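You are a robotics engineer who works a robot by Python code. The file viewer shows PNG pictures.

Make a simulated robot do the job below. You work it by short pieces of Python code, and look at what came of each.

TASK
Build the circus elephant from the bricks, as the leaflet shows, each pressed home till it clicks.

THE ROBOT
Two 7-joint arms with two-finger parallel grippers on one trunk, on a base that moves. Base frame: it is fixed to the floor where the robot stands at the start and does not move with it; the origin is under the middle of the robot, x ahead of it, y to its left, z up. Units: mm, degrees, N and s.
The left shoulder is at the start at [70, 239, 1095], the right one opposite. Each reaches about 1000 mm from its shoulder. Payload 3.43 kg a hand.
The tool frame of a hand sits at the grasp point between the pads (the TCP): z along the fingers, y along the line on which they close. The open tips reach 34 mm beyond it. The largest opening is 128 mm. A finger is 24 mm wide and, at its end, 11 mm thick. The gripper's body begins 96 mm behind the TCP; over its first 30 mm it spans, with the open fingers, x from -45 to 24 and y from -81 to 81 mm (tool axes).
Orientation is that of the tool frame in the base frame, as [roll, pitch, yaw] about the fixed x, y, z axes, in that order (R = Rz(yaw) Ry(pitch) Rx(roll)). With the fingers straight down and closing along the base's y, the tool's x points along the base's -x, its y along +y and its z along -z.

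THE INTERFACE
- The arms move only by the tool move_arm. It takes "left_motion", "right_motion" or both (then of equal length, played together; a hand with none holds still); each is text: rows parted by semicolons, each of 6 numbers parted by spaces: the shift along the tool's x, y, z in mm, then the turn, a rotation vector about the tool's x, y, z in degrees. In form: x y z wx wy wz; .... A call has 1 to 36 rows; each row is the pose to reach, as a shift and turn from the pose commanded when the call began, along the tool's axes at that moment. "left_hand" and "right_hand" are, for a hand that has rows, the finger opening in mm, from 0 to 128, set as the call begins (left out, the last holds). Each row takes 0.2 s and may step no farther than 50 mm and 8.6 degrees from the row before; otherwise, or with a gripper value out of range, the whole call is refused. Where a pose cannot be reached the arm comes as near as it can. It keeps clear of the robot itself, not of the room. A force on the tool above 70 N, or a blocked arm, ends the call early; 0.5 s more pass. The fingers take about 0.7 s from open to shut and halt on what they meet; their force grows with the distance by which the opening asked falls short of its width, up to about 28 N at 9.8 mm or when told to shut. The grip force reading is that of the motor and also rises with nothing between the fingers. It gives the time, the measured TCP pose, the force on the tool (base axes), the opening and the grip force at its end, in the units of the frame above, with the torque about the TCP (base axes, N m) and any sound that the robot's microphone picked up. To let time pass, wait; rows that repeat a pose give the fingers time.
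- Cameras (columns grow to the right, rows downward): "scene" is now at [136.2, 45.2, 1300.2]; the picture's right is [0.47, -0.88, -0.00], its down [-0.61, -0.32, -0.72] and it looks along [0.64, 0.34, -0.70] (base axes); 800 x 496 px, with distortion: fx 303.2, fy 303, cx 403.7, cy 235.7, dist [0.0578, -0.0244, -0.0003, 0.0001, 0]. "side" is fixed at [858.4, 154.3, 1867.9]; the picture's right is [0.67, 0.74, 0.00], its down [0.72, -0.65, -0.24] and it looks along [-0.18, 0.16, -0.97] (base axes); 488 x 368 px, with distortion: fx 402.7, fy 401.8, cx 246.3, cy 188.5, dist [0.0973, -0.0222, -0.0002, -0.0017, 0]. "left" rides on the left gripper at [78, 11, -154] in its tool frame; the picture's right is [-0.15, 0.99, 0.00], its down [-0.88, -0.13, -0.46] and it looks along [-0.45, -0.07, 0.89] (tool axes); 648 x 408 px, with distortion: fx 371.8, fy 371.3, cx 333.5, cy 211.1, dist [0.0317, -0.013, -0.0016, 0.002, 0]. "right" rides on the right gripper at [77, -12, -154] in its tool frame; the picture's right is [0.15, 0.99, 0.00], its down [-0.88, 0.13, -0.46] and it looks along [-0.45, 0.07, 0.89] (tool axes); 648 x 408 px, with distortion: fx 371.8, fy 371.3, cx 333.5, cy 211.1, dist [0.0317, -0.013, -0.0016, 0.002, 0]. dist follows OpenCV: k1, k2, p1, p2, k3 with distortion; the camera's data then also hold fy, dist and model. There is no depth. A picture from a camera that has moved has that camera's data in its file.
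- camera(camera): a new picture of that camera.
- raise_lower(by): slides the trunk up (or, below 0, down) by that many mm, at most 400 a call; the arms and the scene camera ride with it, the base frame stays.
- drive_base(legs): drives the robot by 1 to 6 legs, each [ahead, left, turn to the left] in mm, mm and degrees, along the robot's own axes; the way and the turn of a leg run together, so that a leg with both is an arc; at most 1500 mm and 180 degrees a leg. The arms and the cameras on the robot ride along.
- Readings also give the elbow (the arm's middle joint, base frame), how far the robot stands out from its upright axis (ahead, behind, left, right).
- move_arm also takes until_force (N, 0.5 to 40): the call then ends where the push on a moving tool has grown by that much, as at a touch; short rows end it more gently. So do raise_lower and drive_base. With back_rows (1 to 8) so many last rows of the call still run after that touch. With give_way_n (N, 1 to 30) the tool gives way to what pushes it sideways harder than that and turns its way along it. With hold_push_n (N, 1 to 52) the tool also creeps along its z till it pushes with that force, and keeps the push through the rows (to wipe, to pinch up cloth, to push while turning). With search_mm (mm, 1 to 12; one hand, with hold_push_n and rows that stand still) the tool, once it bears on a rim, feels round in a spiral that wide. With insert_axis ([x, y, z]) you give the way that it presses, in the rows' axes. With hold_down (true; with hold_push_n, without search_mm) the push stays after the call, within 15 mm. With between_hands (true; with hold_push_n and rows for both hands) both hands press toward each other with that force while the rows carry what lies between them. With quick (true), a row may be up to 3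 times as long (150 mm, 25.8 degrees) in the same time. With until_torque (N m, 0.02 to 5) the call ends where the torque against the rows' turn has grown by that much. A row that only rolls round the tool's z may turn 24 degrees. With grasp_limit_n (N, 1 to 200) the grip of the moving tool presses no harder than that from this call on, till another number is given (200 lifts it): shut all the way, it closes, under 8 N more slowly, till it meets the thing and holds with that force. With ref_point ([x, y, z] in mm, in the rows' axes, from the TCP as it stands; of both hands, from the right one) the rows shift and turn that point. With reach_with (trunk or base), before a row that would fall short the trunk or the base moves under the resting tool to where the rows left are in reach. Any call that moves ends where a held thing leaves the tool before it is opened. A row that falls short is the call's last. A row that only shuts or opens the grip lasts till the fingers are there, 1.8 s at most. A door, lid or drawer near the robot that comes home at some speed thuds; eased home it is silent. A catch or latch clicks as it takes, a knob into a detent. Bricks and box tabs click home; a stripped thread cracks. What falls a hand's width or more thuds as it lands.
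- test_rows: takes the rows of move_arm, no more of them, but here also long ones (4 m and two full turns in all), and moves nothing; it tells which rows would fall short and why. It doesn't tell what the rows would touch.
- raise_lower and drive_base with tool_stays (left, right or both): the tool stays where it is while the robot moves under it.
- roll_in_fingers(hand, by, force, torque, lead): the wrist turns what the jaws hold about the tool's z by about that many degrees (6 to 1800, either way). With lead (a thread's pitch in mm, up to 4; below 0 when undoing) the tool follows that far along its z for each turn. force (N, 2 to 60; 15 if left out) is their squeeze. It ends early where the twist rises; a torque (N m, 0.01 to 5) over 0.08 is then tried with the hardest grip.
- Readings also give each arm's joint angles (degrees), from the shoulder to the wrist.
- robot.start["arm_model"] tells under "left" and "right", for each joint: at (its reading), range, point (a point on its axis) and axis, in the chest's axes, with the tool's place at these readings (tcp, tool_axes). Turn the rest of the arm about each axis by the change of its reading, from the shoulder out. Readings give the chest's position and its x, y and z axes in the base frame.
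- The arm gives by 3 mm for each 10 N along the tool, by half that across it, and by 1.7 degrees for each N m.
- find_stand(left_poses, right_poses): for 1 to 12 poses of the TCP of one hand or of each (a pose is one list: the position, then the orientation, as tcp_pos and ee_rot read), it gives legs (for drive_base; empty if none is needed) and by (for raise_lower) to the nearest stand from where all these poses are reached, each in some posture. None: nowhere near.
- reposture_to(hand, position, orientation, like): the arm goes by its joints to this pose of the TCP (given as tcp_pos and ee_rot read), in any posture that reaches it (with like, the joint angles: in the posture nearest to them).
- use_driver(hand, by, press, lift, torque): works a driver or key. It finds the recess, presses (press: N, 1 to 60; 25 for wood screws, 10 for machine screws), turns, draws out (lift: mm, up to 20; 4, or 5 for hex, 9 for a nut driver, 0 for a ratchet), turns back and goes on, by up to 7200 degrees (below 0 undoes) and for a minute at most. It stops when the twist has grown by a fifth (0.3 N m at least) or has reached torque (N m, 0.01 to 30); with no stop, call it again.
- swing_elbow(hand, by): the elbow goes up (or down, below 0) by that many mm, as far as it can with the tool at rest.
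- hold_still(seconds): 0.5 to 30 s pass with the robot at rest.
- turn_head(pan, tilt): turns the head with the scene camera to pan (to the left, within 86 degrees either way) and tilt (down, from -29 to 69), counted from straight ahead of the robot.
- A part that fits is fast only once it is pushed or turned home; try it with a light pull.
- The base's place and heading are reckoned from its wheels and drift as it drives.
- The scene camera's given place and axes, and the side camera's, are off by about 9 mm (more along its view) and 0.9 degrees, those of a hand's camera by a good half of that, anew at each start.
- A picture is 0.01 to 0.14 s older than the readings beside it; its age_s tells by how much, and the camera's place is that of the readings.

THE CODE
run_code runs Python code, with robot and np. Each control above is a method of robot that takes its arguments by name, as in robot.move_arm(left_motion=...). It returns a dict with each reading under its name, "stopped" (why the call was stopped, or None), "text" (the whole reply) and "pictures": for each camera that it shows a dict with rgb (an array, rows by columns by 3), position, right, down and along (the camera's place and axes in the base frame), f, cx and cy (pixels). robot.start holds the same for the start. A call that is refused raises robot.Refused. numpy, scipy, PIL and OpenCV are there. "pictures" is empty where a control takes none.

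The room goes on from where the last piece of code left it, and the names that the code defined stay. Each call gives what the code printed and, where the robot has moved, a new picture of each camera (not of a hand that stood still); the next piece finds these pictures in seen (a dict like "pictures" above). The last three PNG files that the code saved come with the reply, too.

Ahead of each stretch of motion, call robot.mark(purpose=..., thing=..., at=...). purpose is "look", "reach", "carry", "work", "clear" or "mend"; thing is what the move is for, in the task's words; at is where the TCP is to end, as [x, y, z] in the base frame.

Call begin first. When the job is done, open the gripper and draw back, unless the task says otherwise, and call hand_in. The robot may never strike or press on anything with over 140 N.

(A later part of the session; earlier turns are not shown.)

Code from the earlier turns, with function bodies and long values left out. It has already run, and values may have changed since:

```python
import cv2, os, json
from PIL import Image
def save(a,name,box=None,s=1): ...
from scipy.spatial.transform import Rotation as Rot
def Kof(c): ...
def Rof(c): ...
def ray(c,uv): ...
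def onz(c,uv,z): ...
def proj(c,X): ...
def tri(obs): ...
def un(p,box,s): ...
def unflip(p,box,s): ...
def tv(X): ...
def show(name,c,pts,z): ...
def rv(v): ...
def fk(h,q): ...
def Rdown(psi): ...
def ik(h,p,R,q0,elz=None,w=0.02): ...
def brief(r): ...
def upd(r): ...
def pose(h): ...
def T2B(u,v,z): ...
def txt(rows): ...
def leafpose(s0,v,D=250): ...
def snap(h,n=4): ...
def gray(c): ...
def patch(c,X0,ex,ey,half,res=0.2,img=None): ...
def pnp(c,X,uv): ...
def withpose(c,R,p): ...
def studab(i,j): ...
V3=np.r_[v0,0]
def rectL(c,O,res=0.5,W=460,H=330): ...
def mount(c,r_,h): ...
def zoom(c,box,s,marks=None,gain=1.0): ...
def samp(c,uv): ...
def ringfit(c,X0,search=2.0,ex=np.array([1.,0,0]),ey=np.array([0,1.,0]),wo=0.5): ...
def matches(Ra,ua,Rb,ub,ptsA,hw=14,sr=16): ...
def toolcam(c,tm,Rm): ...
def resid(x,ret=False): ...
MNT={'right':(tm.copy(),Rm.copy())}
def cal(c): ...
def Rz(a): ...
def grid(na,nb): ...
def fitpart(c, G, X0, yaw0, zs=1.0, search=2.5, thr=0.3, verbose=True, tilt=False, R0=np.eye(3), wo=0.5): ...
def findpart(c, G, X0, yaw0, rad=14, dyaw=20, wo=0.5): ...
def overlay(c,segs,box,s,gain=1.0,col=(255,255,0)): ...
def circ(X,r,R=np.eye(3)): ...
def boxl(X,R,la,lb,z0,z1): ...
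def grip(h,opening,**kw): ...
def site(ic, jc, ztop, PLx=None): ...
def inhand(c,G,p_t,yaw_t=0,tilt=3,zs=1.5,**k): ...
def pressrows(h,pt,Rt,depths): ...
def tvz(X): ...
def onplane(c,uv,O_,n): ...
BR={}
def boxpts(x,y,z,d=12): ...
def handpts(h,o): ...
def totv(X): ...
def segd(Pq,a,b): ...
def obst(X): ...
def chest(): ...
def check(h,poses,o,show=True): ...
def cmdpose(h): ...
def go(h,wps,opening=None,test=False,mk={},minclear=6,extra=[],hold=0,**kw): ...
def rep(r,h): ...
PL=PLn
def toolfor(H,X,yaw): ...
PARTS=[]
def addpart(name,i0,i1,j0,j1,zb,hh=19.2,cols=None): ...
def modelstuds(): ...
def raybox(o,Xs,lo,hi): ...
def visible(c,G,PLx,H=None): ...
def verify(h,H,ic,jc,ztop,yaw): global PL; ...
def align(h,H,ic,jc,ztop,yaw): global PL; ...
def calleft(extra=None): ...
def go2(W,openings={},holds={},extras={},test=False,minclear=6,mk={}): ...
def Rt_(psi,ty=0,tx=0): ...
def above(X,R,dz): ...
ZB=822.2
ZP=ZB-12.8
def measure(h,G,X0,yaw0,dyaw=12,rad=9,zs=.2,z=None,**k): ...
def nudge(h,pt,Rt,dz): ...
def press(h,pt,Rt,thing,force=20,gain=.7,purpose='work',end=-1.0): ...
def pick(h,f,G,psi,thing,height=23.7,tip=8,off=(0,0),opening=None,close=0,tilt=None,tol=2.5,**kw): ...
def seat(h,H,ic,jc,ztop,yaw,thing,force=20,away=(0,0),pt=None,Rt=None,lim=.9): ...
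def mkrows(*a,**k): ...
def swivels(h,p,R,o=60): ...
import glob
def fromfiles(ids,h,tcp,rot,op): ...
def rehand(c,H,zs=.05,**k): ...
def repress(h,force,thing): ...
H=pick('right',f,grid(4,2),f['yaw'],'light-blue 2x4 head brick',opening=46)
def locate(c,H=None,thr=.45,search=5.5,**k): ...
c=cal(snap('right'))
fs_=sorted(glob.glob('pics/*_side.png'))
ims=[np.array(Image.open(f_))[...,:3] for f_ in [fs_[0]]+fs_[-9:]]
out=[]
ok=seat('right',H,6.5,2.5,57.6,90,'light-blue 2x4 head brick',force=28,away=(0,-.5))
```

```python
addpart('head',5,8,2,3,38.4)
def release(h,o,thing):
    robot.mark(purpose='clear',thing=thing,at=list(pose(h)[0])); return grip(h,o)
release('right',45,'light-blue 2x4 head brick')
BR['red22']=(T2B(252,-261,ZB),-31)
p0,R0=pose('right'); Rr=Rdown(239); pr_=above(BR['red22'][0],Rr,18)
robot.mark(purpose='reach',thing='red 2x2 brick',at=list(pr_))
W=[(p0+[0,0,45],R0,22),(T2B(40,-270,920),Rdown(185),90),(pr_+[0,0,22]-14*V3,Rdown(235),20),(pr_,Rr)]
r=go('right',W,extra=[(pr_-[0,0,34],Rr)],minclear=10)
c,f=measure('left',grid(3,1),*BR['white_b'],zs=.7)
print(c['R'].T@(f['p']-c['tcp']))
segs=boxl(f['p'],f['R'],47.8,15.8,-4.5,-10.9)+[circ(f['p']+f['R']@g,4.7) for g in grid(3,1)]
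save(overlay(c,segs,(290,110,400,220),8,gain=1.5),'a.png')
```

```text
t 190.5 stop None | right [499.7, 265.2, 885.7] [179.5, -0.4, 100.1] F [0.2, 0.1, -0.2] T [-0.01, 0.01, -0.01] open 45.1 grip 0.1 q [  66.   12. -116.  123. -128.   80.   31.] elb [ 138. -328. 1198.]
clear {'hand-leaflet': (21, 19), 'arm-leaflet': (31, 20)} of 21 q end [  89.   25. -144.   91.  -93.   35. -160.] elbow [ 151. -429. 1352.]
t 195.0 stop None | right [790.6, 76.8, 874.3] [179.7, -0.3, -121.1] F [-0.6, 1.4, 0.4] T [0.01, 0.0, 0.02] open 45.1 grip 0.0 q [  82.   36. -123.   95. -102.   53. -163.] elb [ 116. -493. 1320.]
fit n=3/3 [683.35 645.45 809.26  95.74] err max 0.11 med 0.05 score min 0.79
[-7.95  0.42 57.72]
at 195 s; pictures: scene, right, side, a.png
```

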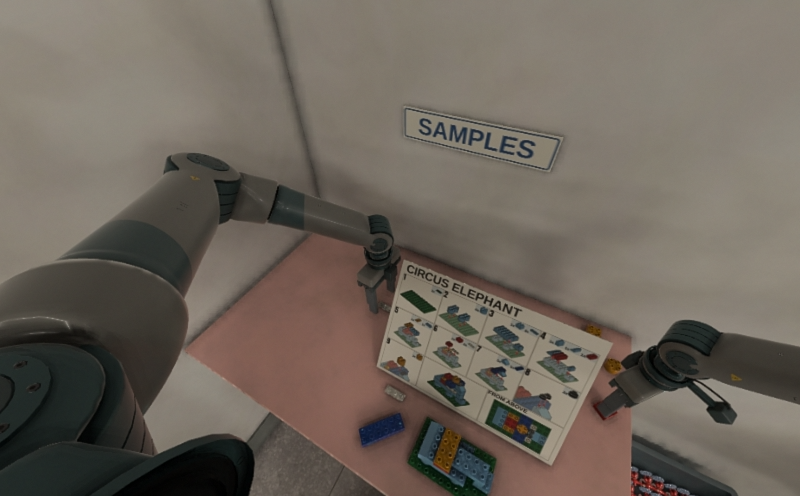

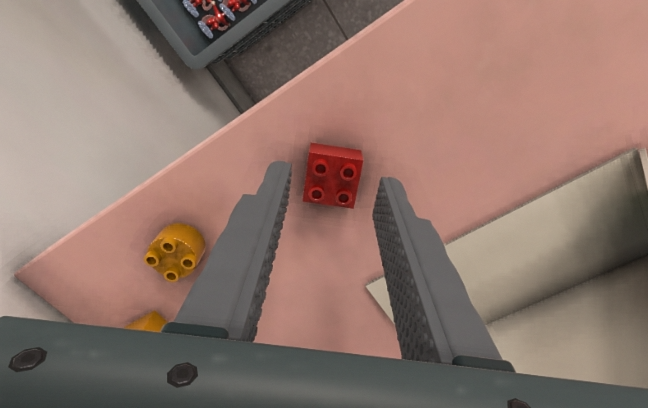

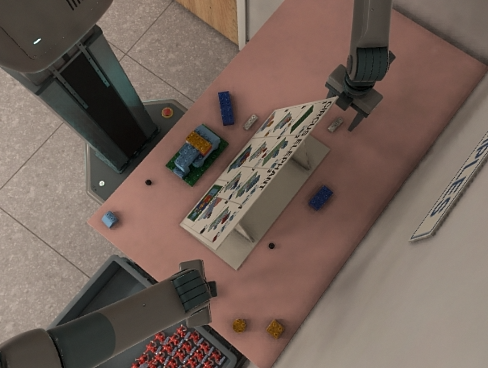

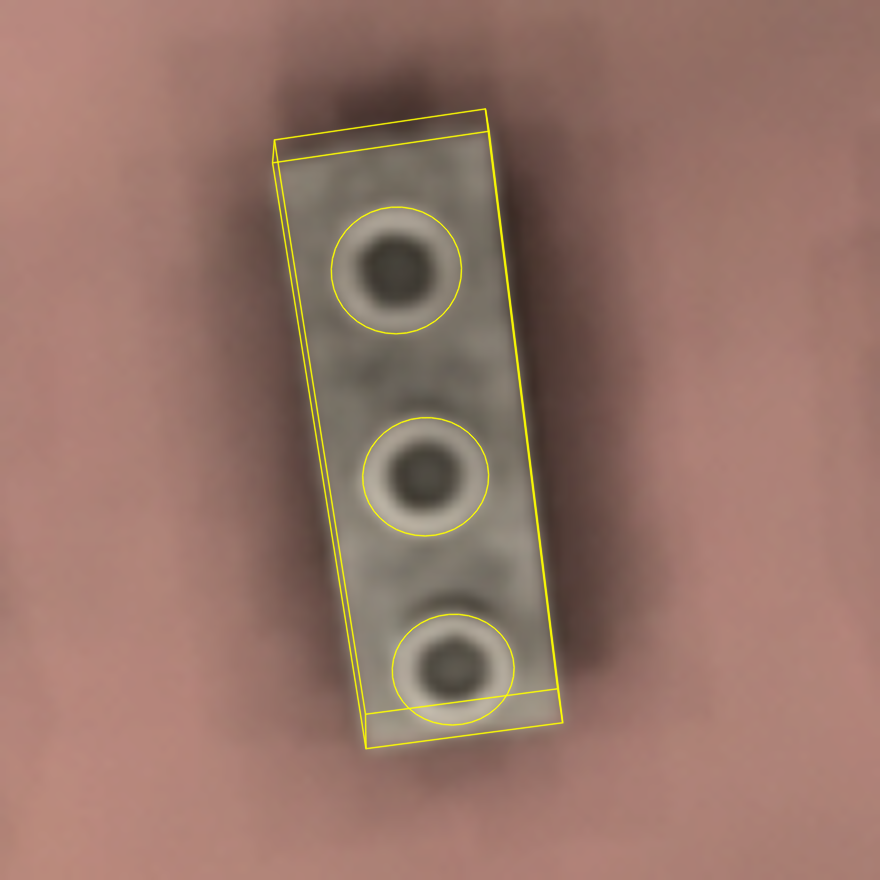

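```python
def togo(h,f,psi,off,tip,height,thing,opening):
    Rg=Rdown(psi); pg=f['p']+Rz(f['yaw'])@np.r_[off,0]+[0,0,tip-height+34]
    robot.mark(purpose='reach',thing=thing,at=list(pg))
    r=go(h,[(pg+[0,0,9],Rg,4),(pg,Rg)],opening=opening,mk=dict(step=12))
    return r
def intool(h,G,f,zs=3):
    c=cal(snap(h,6)); X,y=findpart(c,G,f['p'],f['yaw'],rad=5,dyaw=4); g=fitpart(c,G,X,y,zs=zs)
    pt_=c['R'].T@(g['p']-c['tcp']); print('in tool',pt_,'stud top z',g['p'][2]); return c,g,pt_
r=togo('left',f,f['yaw'],(8,0),7.4,10.9,'first white 1x3 tusk plate',24)
c,g,pt_=intool('left',grid(3,1),f)
print('tips below stud tops: by picture',34-pt_[2],' by reading',ZP-(c['tcp'][2]-34))
```

```text
clear {'hand-leaflet': (17, 0), 'arm-leaflet': (19, 3)} of 4 q end [  70.   48. -110.   89.   74.  -56.  -46.] elbow [  40.  508. 1273.]
t 196.2 stop None | left [681.8, 654.3, 838.6] [-179.9, 0.1, 95.7] F [-0.8, 0.7, -0.8] T [-0.03, 0.03, 0.02] open 23.9 grip 0.0 q [  70.   48. -109.   90.   74.  -56.  -46.] elb [  35.  510. 1273.]
fit n=3/3 [682.42 646.15 809.98  95.85] err max 0.12 med 0.05 score min 0.70
in tool [-8.12 -0.15 28.63] stud top z 809.9828006445173
tips below stud tops: by picture 5.368278971312932  by reading 4.800000000000068
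at 196 s; pictures: scene, left, side
```

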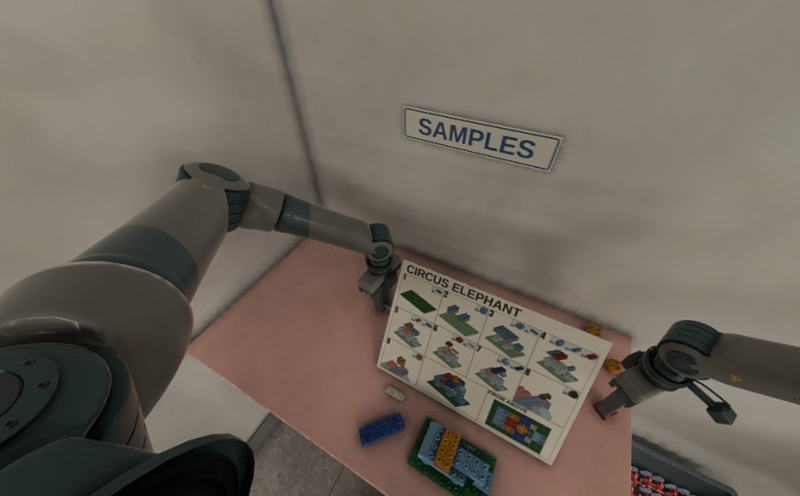

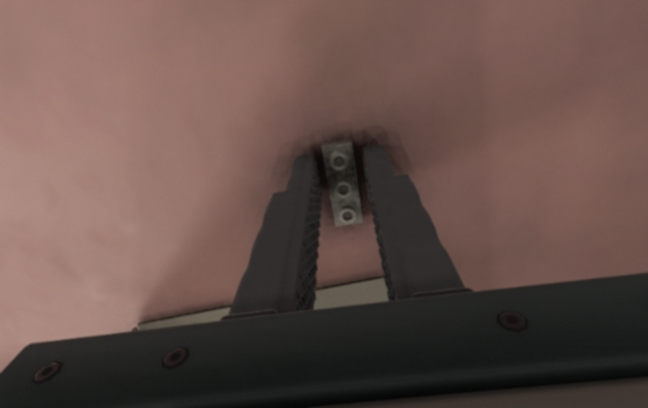

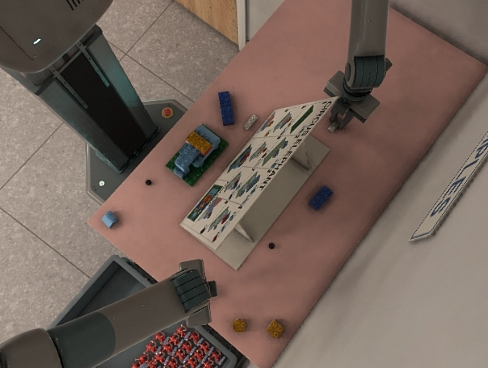

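```python
r=upd(robot.move_arm(left_motion='0 0 -1.5 0 0 0')); rep(r,'left')
c,g,pt_=intool('left',grid(3,1),f)
print('tips below stud tops: by picture',34-pt_[2],' by reading',ZP-(c['tcp'][2]-34))
if 2.8<34-pt_[2]<4.45:
    r=grip('left',0,grasp_limit_n=15)
    c2=cal(snap('left',6)); save(zoom(c2,(290,110,400,240),8,gain=1.8),'a.png')
```

```text
t 196.8 stop None | left [680.5, 655.2, 840.6] [-180.0, 0.1, 95.7] F [-0.1, -0.2, 0.1] T [0.03, -0.03, -0.02] open 23.9 grip 0.0 q [  70.   48. -109.   90.   74.  -56.  -46.] elb [  32.  513. 1272.]
fit n=3/3 [681.67 645.96 810.    95.65] err max 0.07 med 0.03 score min 0.67
in tool [-9.26  0.24 30.62] stud top z 809.9969744956222
tips below stud tops: by picture 3.380764041111714  by reading 2.800000000000068
t 197.7 stop None | left [681.0, 655.1, 840.6] [-179.8, 0.1, 95.7] F [-0.3, -0.1, 1.0] T [0.01, 0.01, 0.01] open 9.0 grip 11.3 q [  70.   48. -109.   90.   74.  -56.  -46.] elb [  36.  513. 1275.]
at 198 s; pictures: scene, left, side, a.png
```

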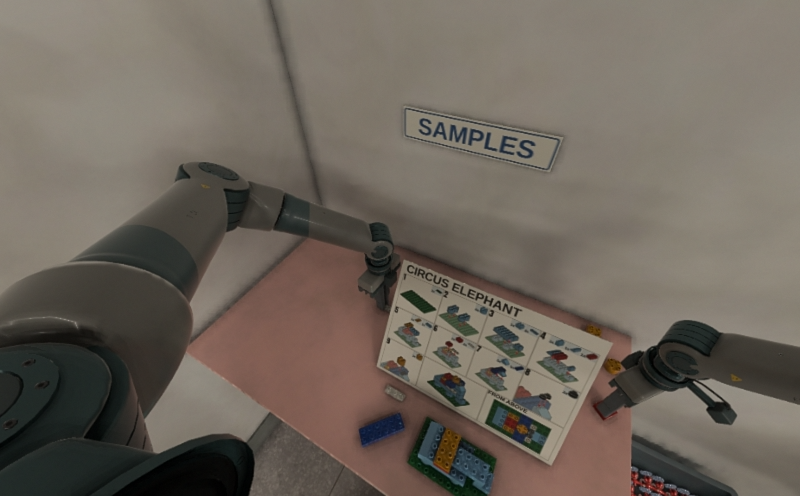

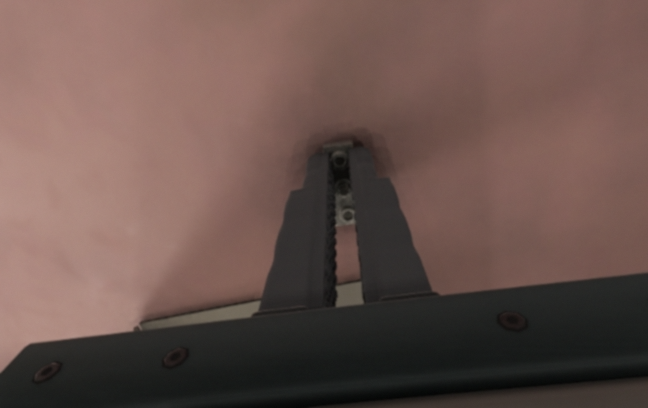

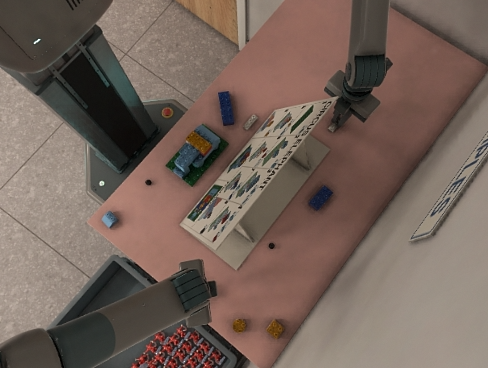

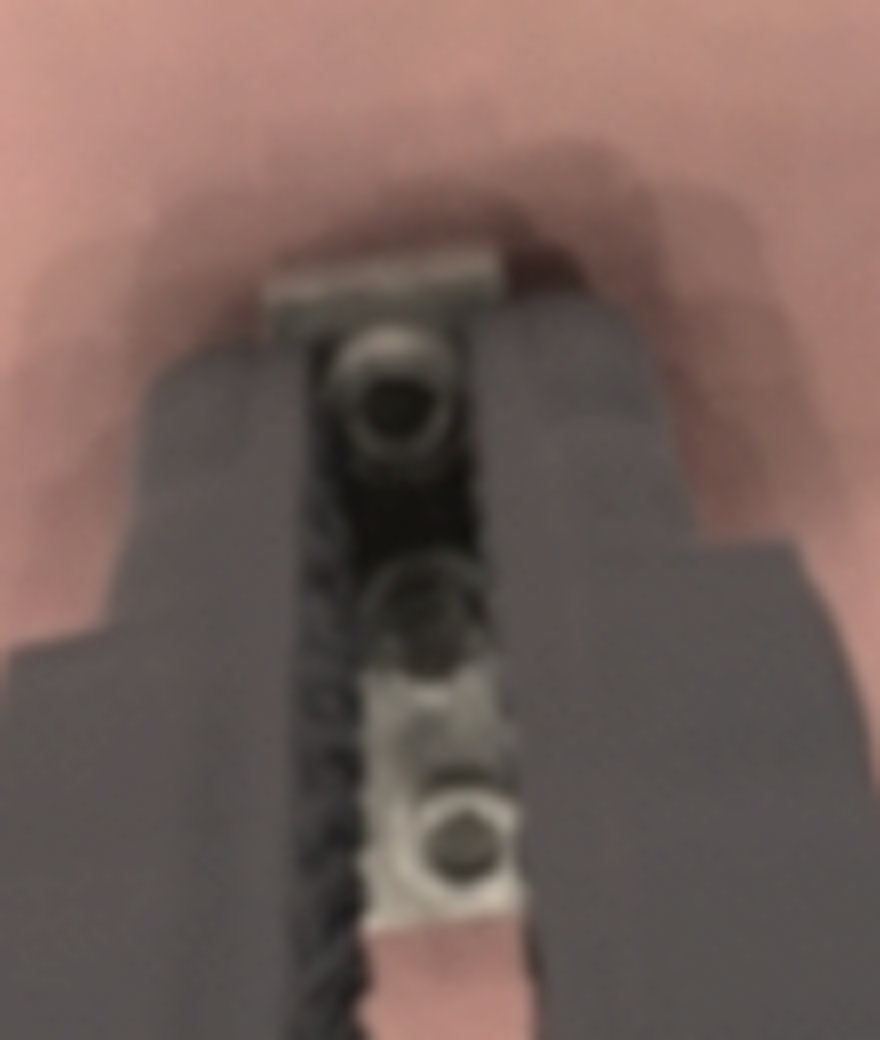

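```python
def handwhite(c2,p_t,psi,yawrel=0):
    R0t=c2['R'].T@Rz(psi); ct=withpose(c2,MNT['left'][1],MNT['left'][0])
    H=fitpart(ct,grid(3,1),p_t,yawrel,zs=.1,R0=R0t,wo=.15,search=1.5,thr=.2); H['G0']=grid(3,1);H['R0']=R0t;H['height']=10.9; return H
H=handwhite(c2,np.array([-9.3,0,30.8]),95.7)
print(proj(withpose(c2,MNT['left'][1],MNT['left'][0]),H['p']+H['G']@H['R'].T)-H['uv'])
Hw=dict(H)
pt,Rt=toolfor(H,site(6+3/16,1-3/16,62+5),PL['yaw']+90)
print(pt,Rot.from_matrix(Rt).as_euler('xyz',degrees=True))
p0,R0=pose('left')
robot.mark(purpose='carry',thing='first white 1x3 tusk plate',at=list(pt))
W=[(p0+[0,0,62]+14*V3,R0,25),(T2B(20,345,930),Rdown(98),110),(pt+[0,0,34],Rt,25),(pt,Rt)]
r=go('left',W,minclear=10)
c=cal(snap('left',6)); N=rehand(c,H,wo=.15,search=1.5,thr=.2); PL=locate(c,H)
print(N['p']-Hw['p'])
pt,Rt=toolfor(N,site(6,1,62),PL['yaw']+90); print('to go',Rz(PL['yaw']).T@(pt-c['tcp']),Rot.from_matrix(Rt@c['R'].T).as_rotvec(degrees=True))
save(zoom(c,(240,40,460,260),5,gain=1.6),'a.png')
```

```text
fit n=2/3 [-9.38 -0.68 30.81  1.82] err max 0.17 med 0.16 score min 0.22
[[ 0.01  0.17]
 [-0.01 -0.14]]
[471.89 274.97 907.2 ] [-179.8     0.1    98.25]
clear {'hand-leaflet': (26, 0), 'arm-leaflet': (32, 0), 'arm-wall': (67, 5), 'elbow-wall': (47, 5)} of 16 q end [  57.   16. -106.  129.   50.  -92.   25.] elbow [ 100.  302. 1154.]
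t 201.4 stop None | left [471.2, 275.6, 905.9] [179.8, 0.3, 98.1] F [-0.6, 0.9, -0.5] T [0.03, 0.03, 0.01] open 9.0 grip 13.7 q [  57.   16. -107.  129.   49.  -92.   26.] elb [ 101.  297. 1156.]
fit n=3/3 [-9.34 -1.16 30.82  3.63] err max 1.93 med 0.11 score min 0.30
fit n=19/19 [493.43 298.39 808.1    9.82] err max 0.50 med 0.15 score min 0.57
[ 0.04 -0.48  0.01]
to go [ 3.65  3.96 -5.  ] [ 0.15  0.42 -1.91]
at 201 s; pictures: scene, left, side, a.png
```

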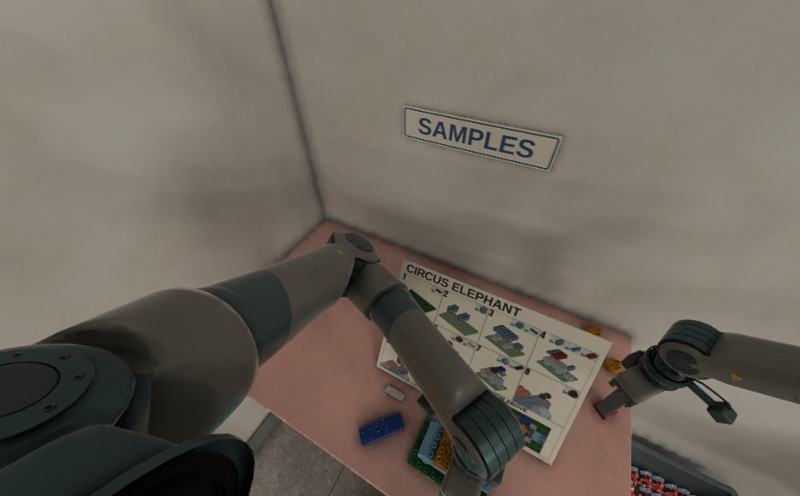

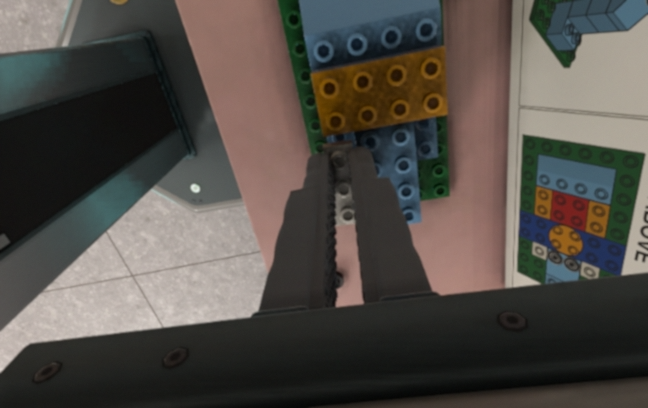

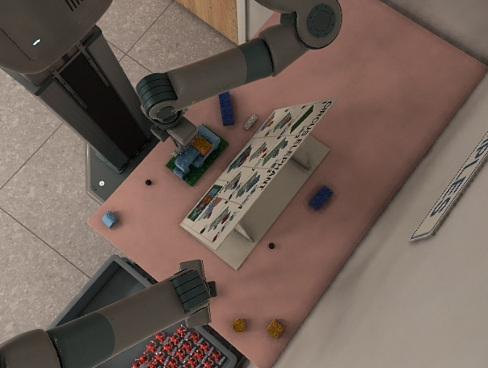

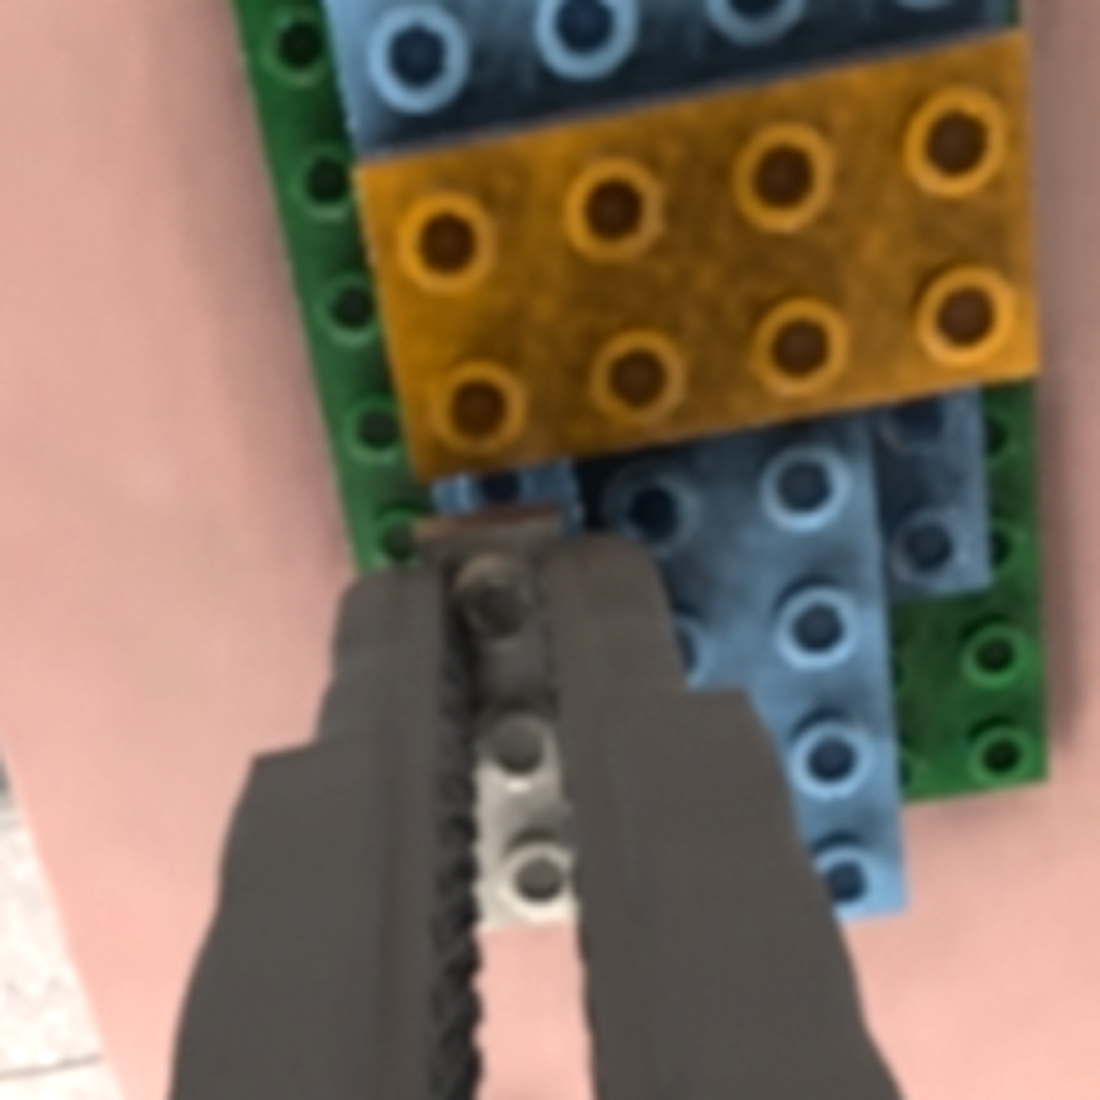

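```python
H=dict(Hw); H['p']=np.array([-9.35,-0.03,30.8]); H['yaw']=0; H['R']=H['R0'].copy()
def showheld(c,H,box=(305,125,385,240),s=9):
    X=c['tcp']+c['R']@H['p']; Rw=c['R']@H['R']
    segs=boxl(X,Rw,47.8,15.8,-4.5,-10.9)+[circ(X+Rw@g,2.87,Rw) for g in grid(3,1)]
    return overlay(c,segs,box,s,gain=1.9)
save(np.hstack([showheld(cal(c2),H),showheld(c,H)]),'a.png')
ct=withpose(c,MNT['left'][1],MNT['left'][0])
for g in grid(3,1):
    X=H['p']+H['R']@g; uv,s=ringfit(ct,X,1.2,ex=H['R'][:,0],ey=H['R'][:,1],wo=0)
    print(g,s,None if uv is None else onplane(ct,uv,X,np.array([0,0,1.]))-X)
```

```text
[-16.   0.   0.] 0.5639190188892399 [ 0.11 -0.13  0.  ]
[0. 0. 0.] 0.39957222782544893 [-0.12 -0.08  0.  ]
[16.  0.  0.] 0.2615918305828523 [0.1  0.58 0.  ]
at 201 s; pictures: a.png
```

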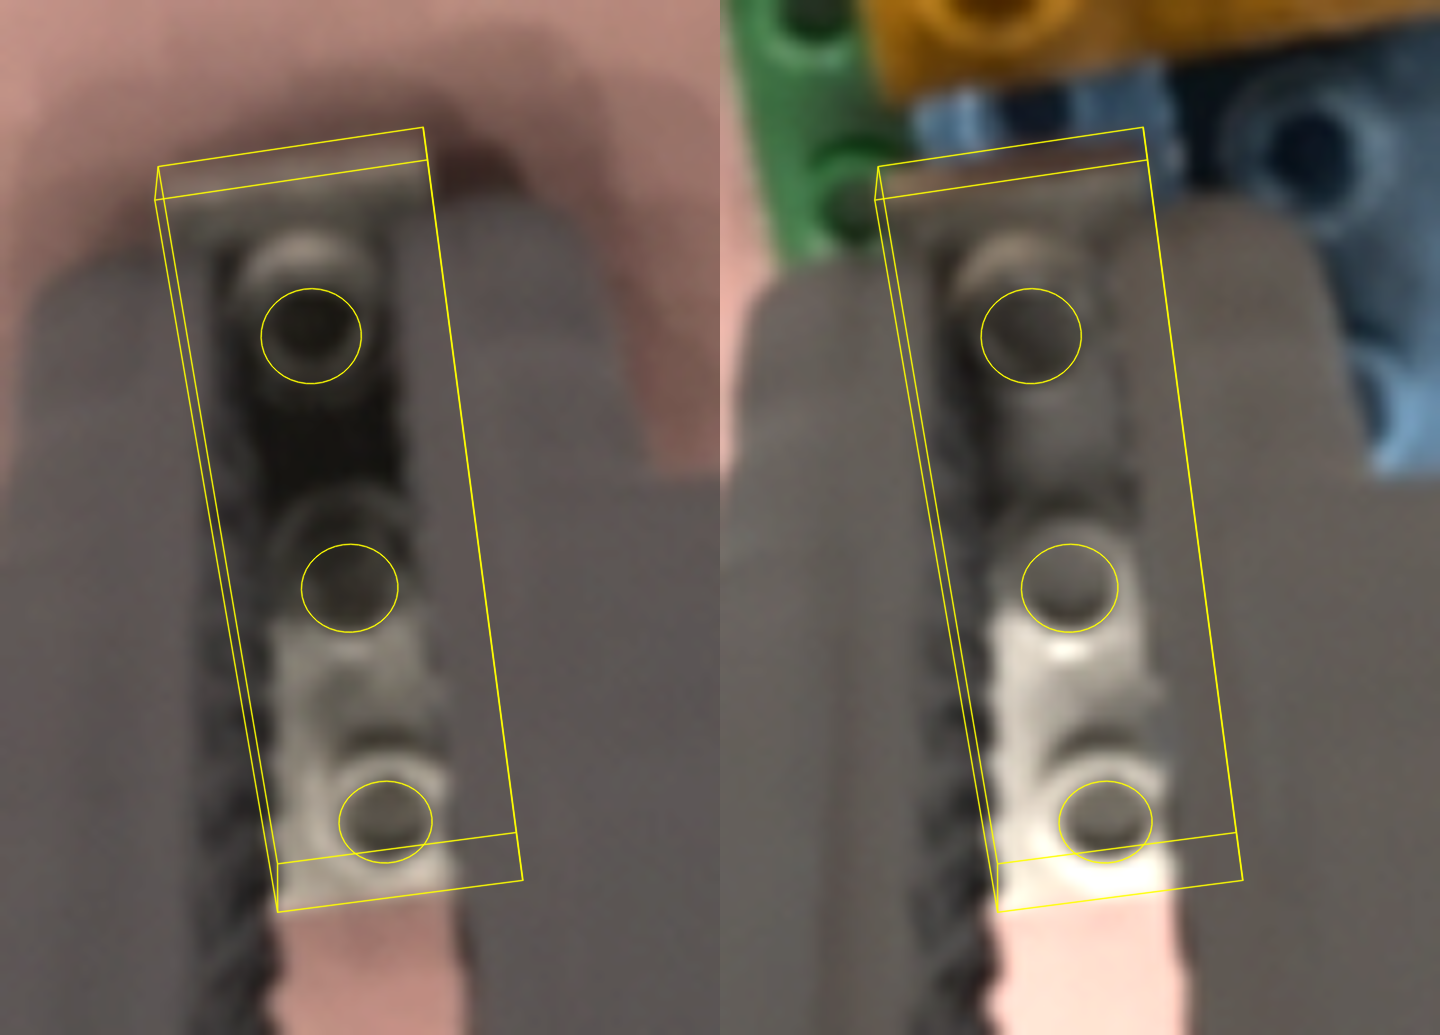

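```python
def wgo(H,j,dz=61.8,n=6):
    global PL
    c=cal(snap('left',n)); PL=locate(c,H)
    pt,Rt=toolfor(H,site(6,j,dz),PL['yaw']+90); e=Rz(PL['yaw']).T@(pt-c['tcp'])
    print('to go',e,Rot.from_matrix(Rt@c['R'].T).as_rotvec(degrees=True)); return c,pt,Rt,e
c,pt,Rt,e=wgo(H,1)
aw=Rz(PL['yaw'])@np.array([-.7,-.7,0])
robot.mark(purpose='carry',thing='first white 1x3 tusk plate',at=list(pt+aw))
rows=np.vstack([pressrows('left',pt+aw*1.6,Rt,[3]),pressrows('left',pt+aw,Rt,[0])])
r=upd(robot.move_arm(left_motion=txt(rows),until_force=3)); rep(r,'left')
c,pt,Rt,e=wgo(H,1)
save(np.hstack([showheld(c,H),zoom(c,(305,125,385,240),9,gain=1.9)]),'a.png')
```

```text
fit n=19/19 [493.43 298.39 808.1    9.81] err max 0.49 med 0.16 score min 0.57
to go [ 1.93  4.07 -5.22] [0.14 0.43 1.71]
t 202.7 stop stopped in row 2 (left hand): the force on the tool changed by as much as was asked; the commanded pose now lies on the row's line, as far along as the tool got | left [473.0, 276.7, 902.0] [-179.3, 0.0, 99.9] F [0.1, 0.6, -0.1] T [0.0, 0.0, 0.04] open 9.0 grip 14.3 q [  57.   16. -106.  129.   50.  -91.   26.] elb [  98.  305. 1152.]
   >> stopped in row 2 (left hand): the force on the tool changed by as much as was asked; the commanded pose now lies on the row's line, as far along as the tool got
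fit n=16/16 [494.5  296.6  808.64  10.  ] err max 0.28 med 0.11 score min 0.68
to go [ 0.77  1.27 -0.77] [-0.01 -0.51  0.1 ]
at 203 s; pictures: scene, left, side, a.png
```

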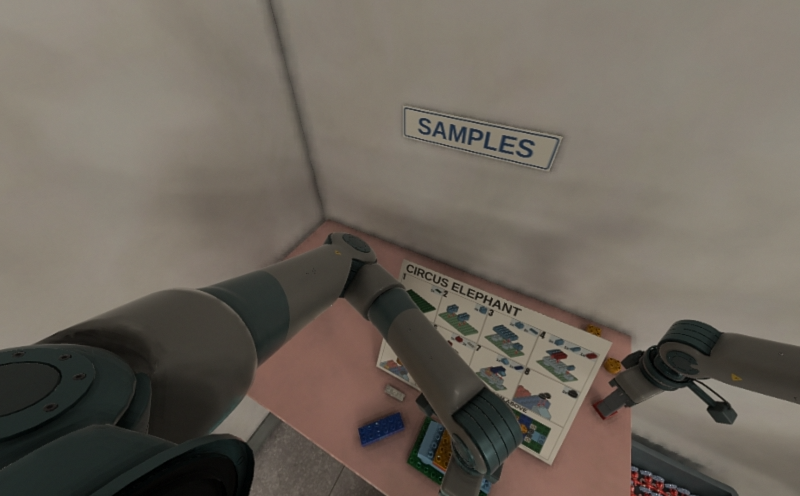

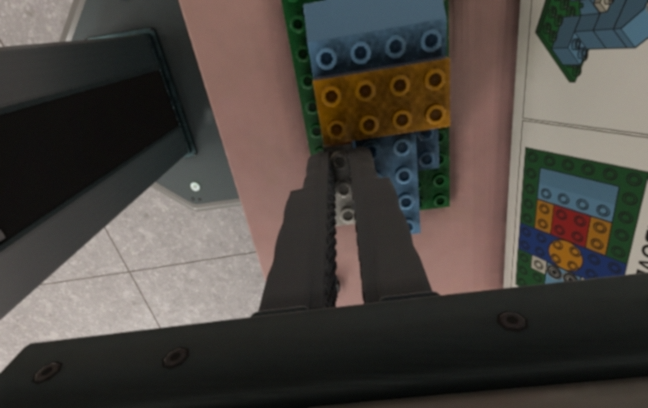

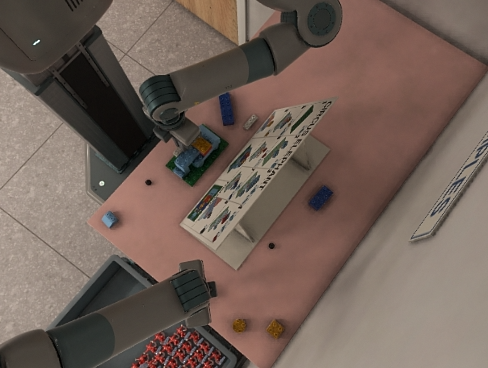

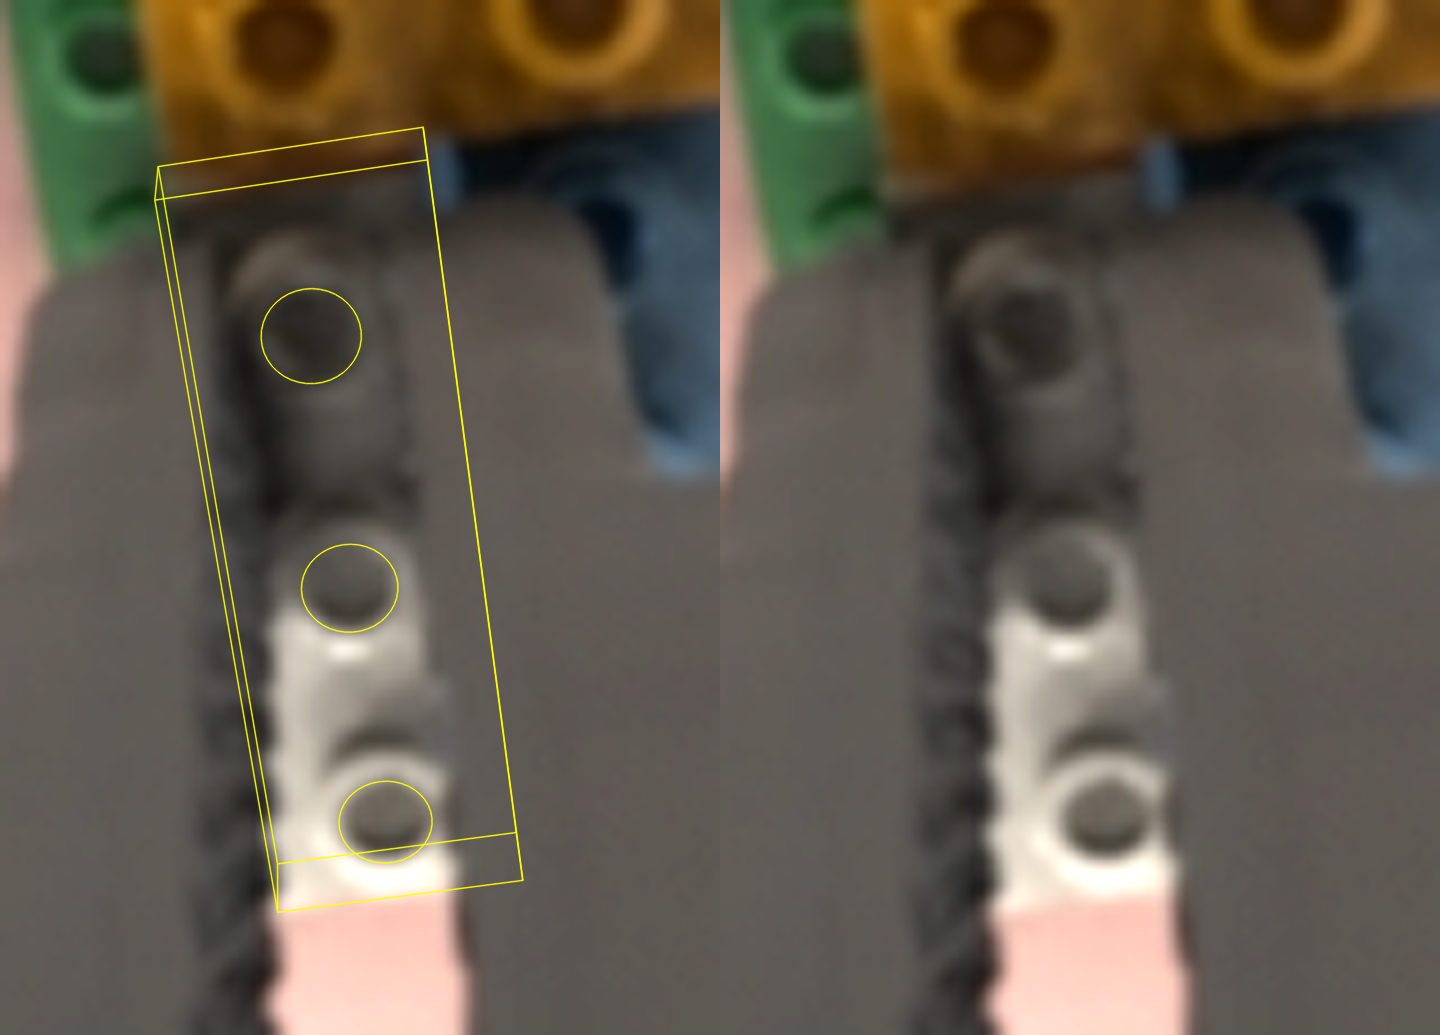

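```python
def shift(h,d,**kw):
    R=pose(h)[1]; v=R.T@(Rz(PL['yaw'])@np.array(d,float))
    r=upd(robot.move_arm(**{h+'_motion':txt([np.r_[v,0,0,0]])},**kw)); rep(r,h); return r
g=locate(c,H,tilt=1)
ct=withpose(c,MNT['left'][1],MNT['left'][0])
def heldcheck(c,H):
    ct=withpose(c,MNT['left'][1],MNT['left'][0])
    for g in grid(3,1):
        X=H['p']+H['R']@g; uv,s=ringfit(ct,X,1.2,ex=H['R'][:,0],ey=H['R'][:,1],wo=0)
        print(g,round(s,2),None if uv is None else onplane(ct,uv,X,np.array([0,0,1.]))-X)
heldcheck(c,H)
r=shift('left',[.5,.85,0])
c,pt,Rt,e=wgo(H,1); heldcheck(c,H)
save(np.hstack([showheld(c,H),zoom(c,(305,125,385,240),9,gain=1.9)]),'a.png')
```

```text
fit n=19/19 [494.27 296.26 808.57  10.01  -0.3    0.24] err max 0.34 med 0.15 score min 0.68
[-16.   0.   0.] 0.56 [ 0.12 -0.14  0.  ]
[0. 0. 0.] 0.41 [-0.1  -0.13  0.  ]
[16.  0.  0.] 0.28 [0.05 0.56 0.  ]
t 204.1 stop None | left [473.4, 277.9, 902.8] [-179.4, 0.1, 99.9] F [-1.0, -1.4, 1.7] T [-0.04, -0.07, -0.03] open 9.0 grip 13.9 q [  57.   17. -107.  129.   50.  -91.   26.] elb [ 102.  305. 1153.]
fit n=17/17 [494.14 297.29 809.71  10.02] err max 0.57 med 0.13 score min 0.65
to go [-0.07  0.89 -0.5 ] [ 0.07 -0.39  0.12]
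[-16.   0.   0.] 0.58 [ 0.12 -0.15  0.  ]
[0. 0. 0.] 0.42 [-0.06 -0.1   0.  ]
[16.  0.  0.] 0.27 [0.08 0.57 0.  ]
at 204 s; pictures: scene, side, a.png
```

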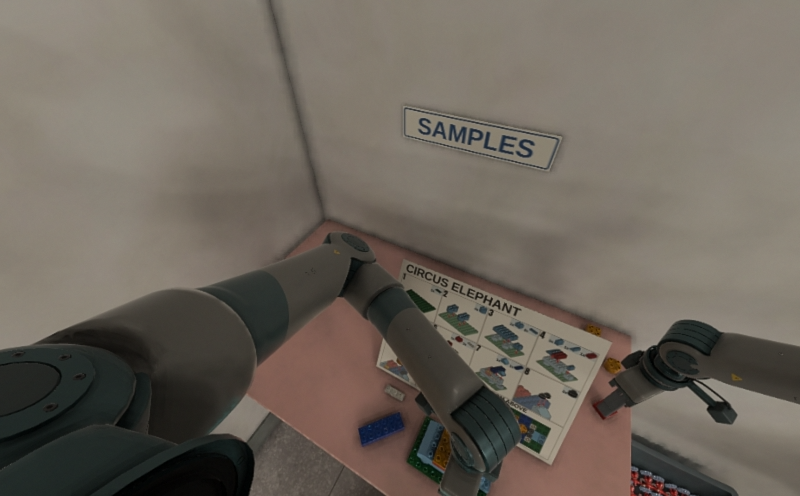

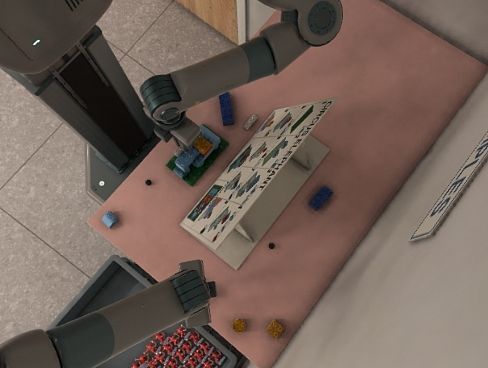

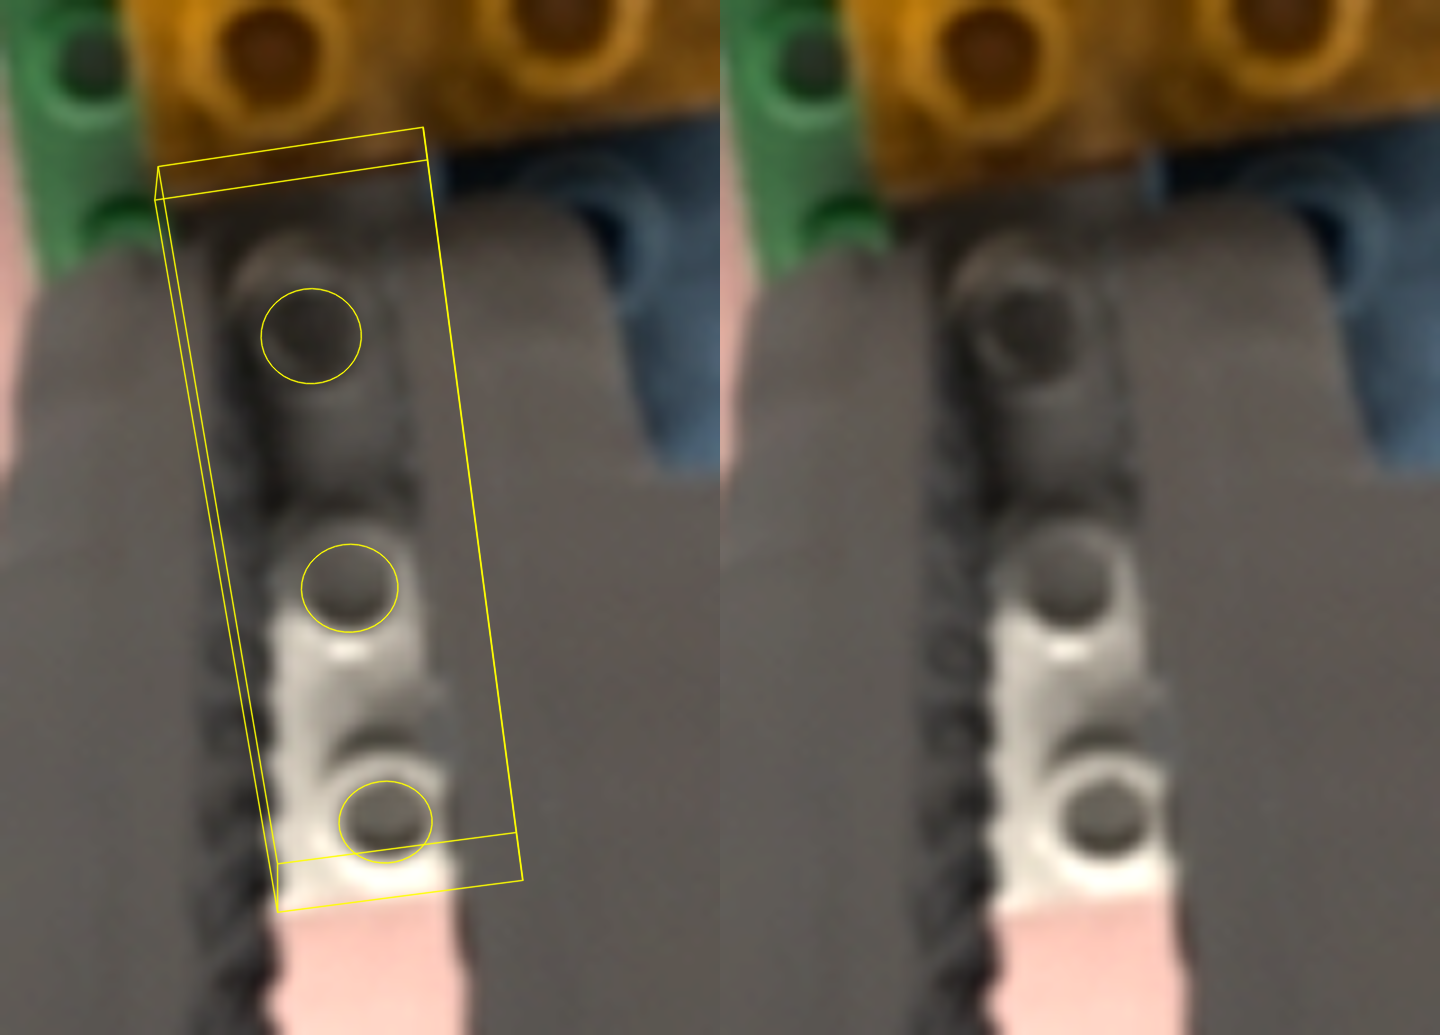

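```python
r=upd(robot.hold_still(seconds=1.0)); rep(r,'left')
c,pt,Rt,e=wgo(H,1)
def partl(name):
    n,i0,i1,j0,j1,zb,hh,cols=[p for p in PARTS if p[0]==name][0]
    return boxl(site((i0+i1)/2,(j0+j1)/2,zb+hh),Rz(PL['yaw']),(j1-j0+1)*16-.2,(i1-i0+1)*16-.2,-4.5,-4.5-hh)
X=c['tcp']+c['R']@H['p']; Rw=c['R']@H['R']
a=overlay(c,partl('yplate')[:1]+partl('head')[:1]+boxl(X,Rw,47.8,15.8,-4.5,-10.9)[:1],(300,60,460,240),7,gain=1.7)
save(a,'a.png')
print(np.c_[PL['G'],proj(c,PL['p']+PL['G']@PL['R'].T)-PL['uv']])
```

```text
t 205.1 stop None | left [473.4, 278.2, 902.8] [-179.4, 0.0, 99.9] F [0.1, -1.1, 2.1] T [-0.03, -0.05, -0.02] open 9.0 grip 13.6 q [  57.   17. -107.  129.   50.  -91.   26.] elb [  98.  310. 1153.]
fit n=18/18 [494.11 297.63 809.72   9.96] err max 0.43 med 0.15 score min 0.65
to go [-0.1   0.96 -0.5 ] [-0.03 -0.41  0.06]
[[ 40.   -56.     0.     0.34  -0.26]
 [ 40.   -72.     0.     0.24  -0.18]
 [ 24.   -24.    38.4   -0.15  -0.02]
 [-24.    40.    57.6   -0.1   -0.25]
 [ -8.    40.    57.6    0.07  -0.25]
 [  8.    40.    57.6   -0.06   0.11]
 [ 24.    40.    57.6   -0.01   0.14]
 [-24.    24.    64.     0.2   -0.26]
 [ -8.    24.    64.    -0.07  -0.04]
 [  8.    24.    64.     0.1    0.08]
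 [ 24.    24.    64.    -0.04   0.11]
 [-24.     8.    64.    -0.04  -0.05]
 [ -8.     8.    64.    -0.2    0.09]
 [  8.     8.    64.    -0.08   0.1 ]
 [ 24.     8.    64.     0.07   0.07]
 [  8.    -8.    57.6    0.25  -0.17]
 [  8.   -24.    57.6    0.14   0.02]
 [  8.   -40.    57.6   -0.2    0.12]]
at 205 s; pictures: scene, side, a.png
```

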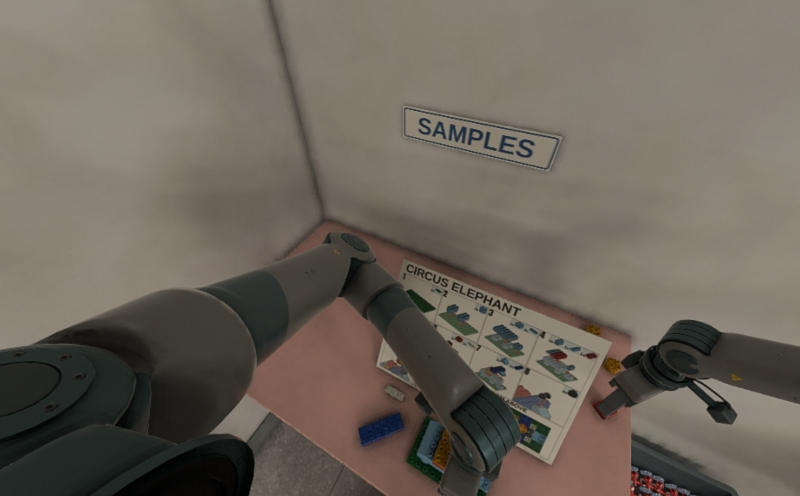

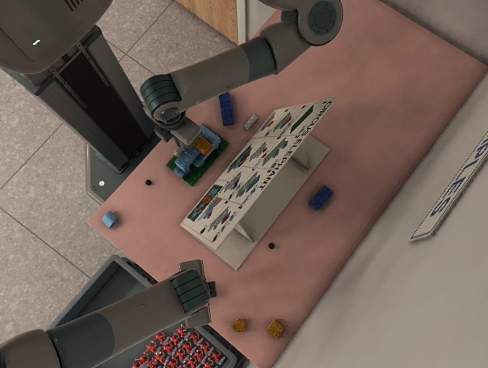

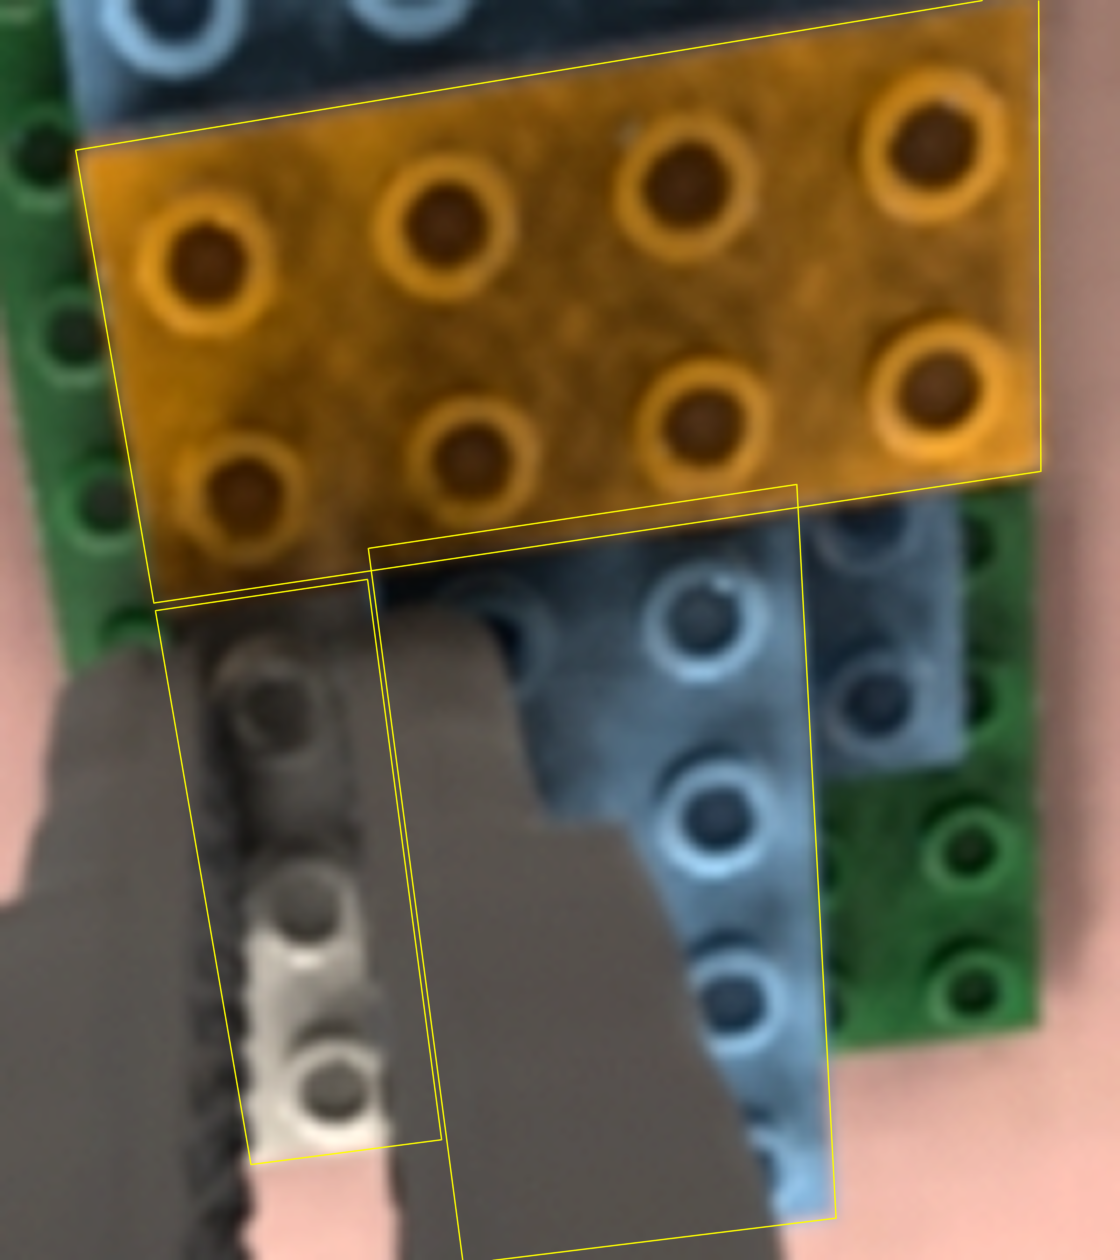

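```python
r=shift('left',[-.25,.55,.9])
c,pt,Rt,e=wgo(H,1); heldcheck(c,H)
```

```text
t 206.1 stop None | left [471.8, 278.6, 902.5] [-179.3, 0.0, 99.9] F [-0.1, -0.2, 0.7] T [0.03, 0.01, 0.0] open 9.0 grip 13.6 q [  57.   17. -107.  129.   50.  -91.   26.] elb [  98.  310. 1153.]
fit n=16/16 [493.47 297.62 808.89  10.01] err max 0.24 med 0.13 score min 0.66
to go [ 0.78  0.37 -1.03] [-0.01 -0.51  0.11]
[-16.   0.   0.] 0.58 [ 0.13 -0.16  0.  ]
[0. 0. 0.] 0.42 [-0.07 -0.1   0.  ]
[16.  0.  0.] 0.29 [0.07 0.57 0.  ]
at 206 s; pictures: scene, side
```

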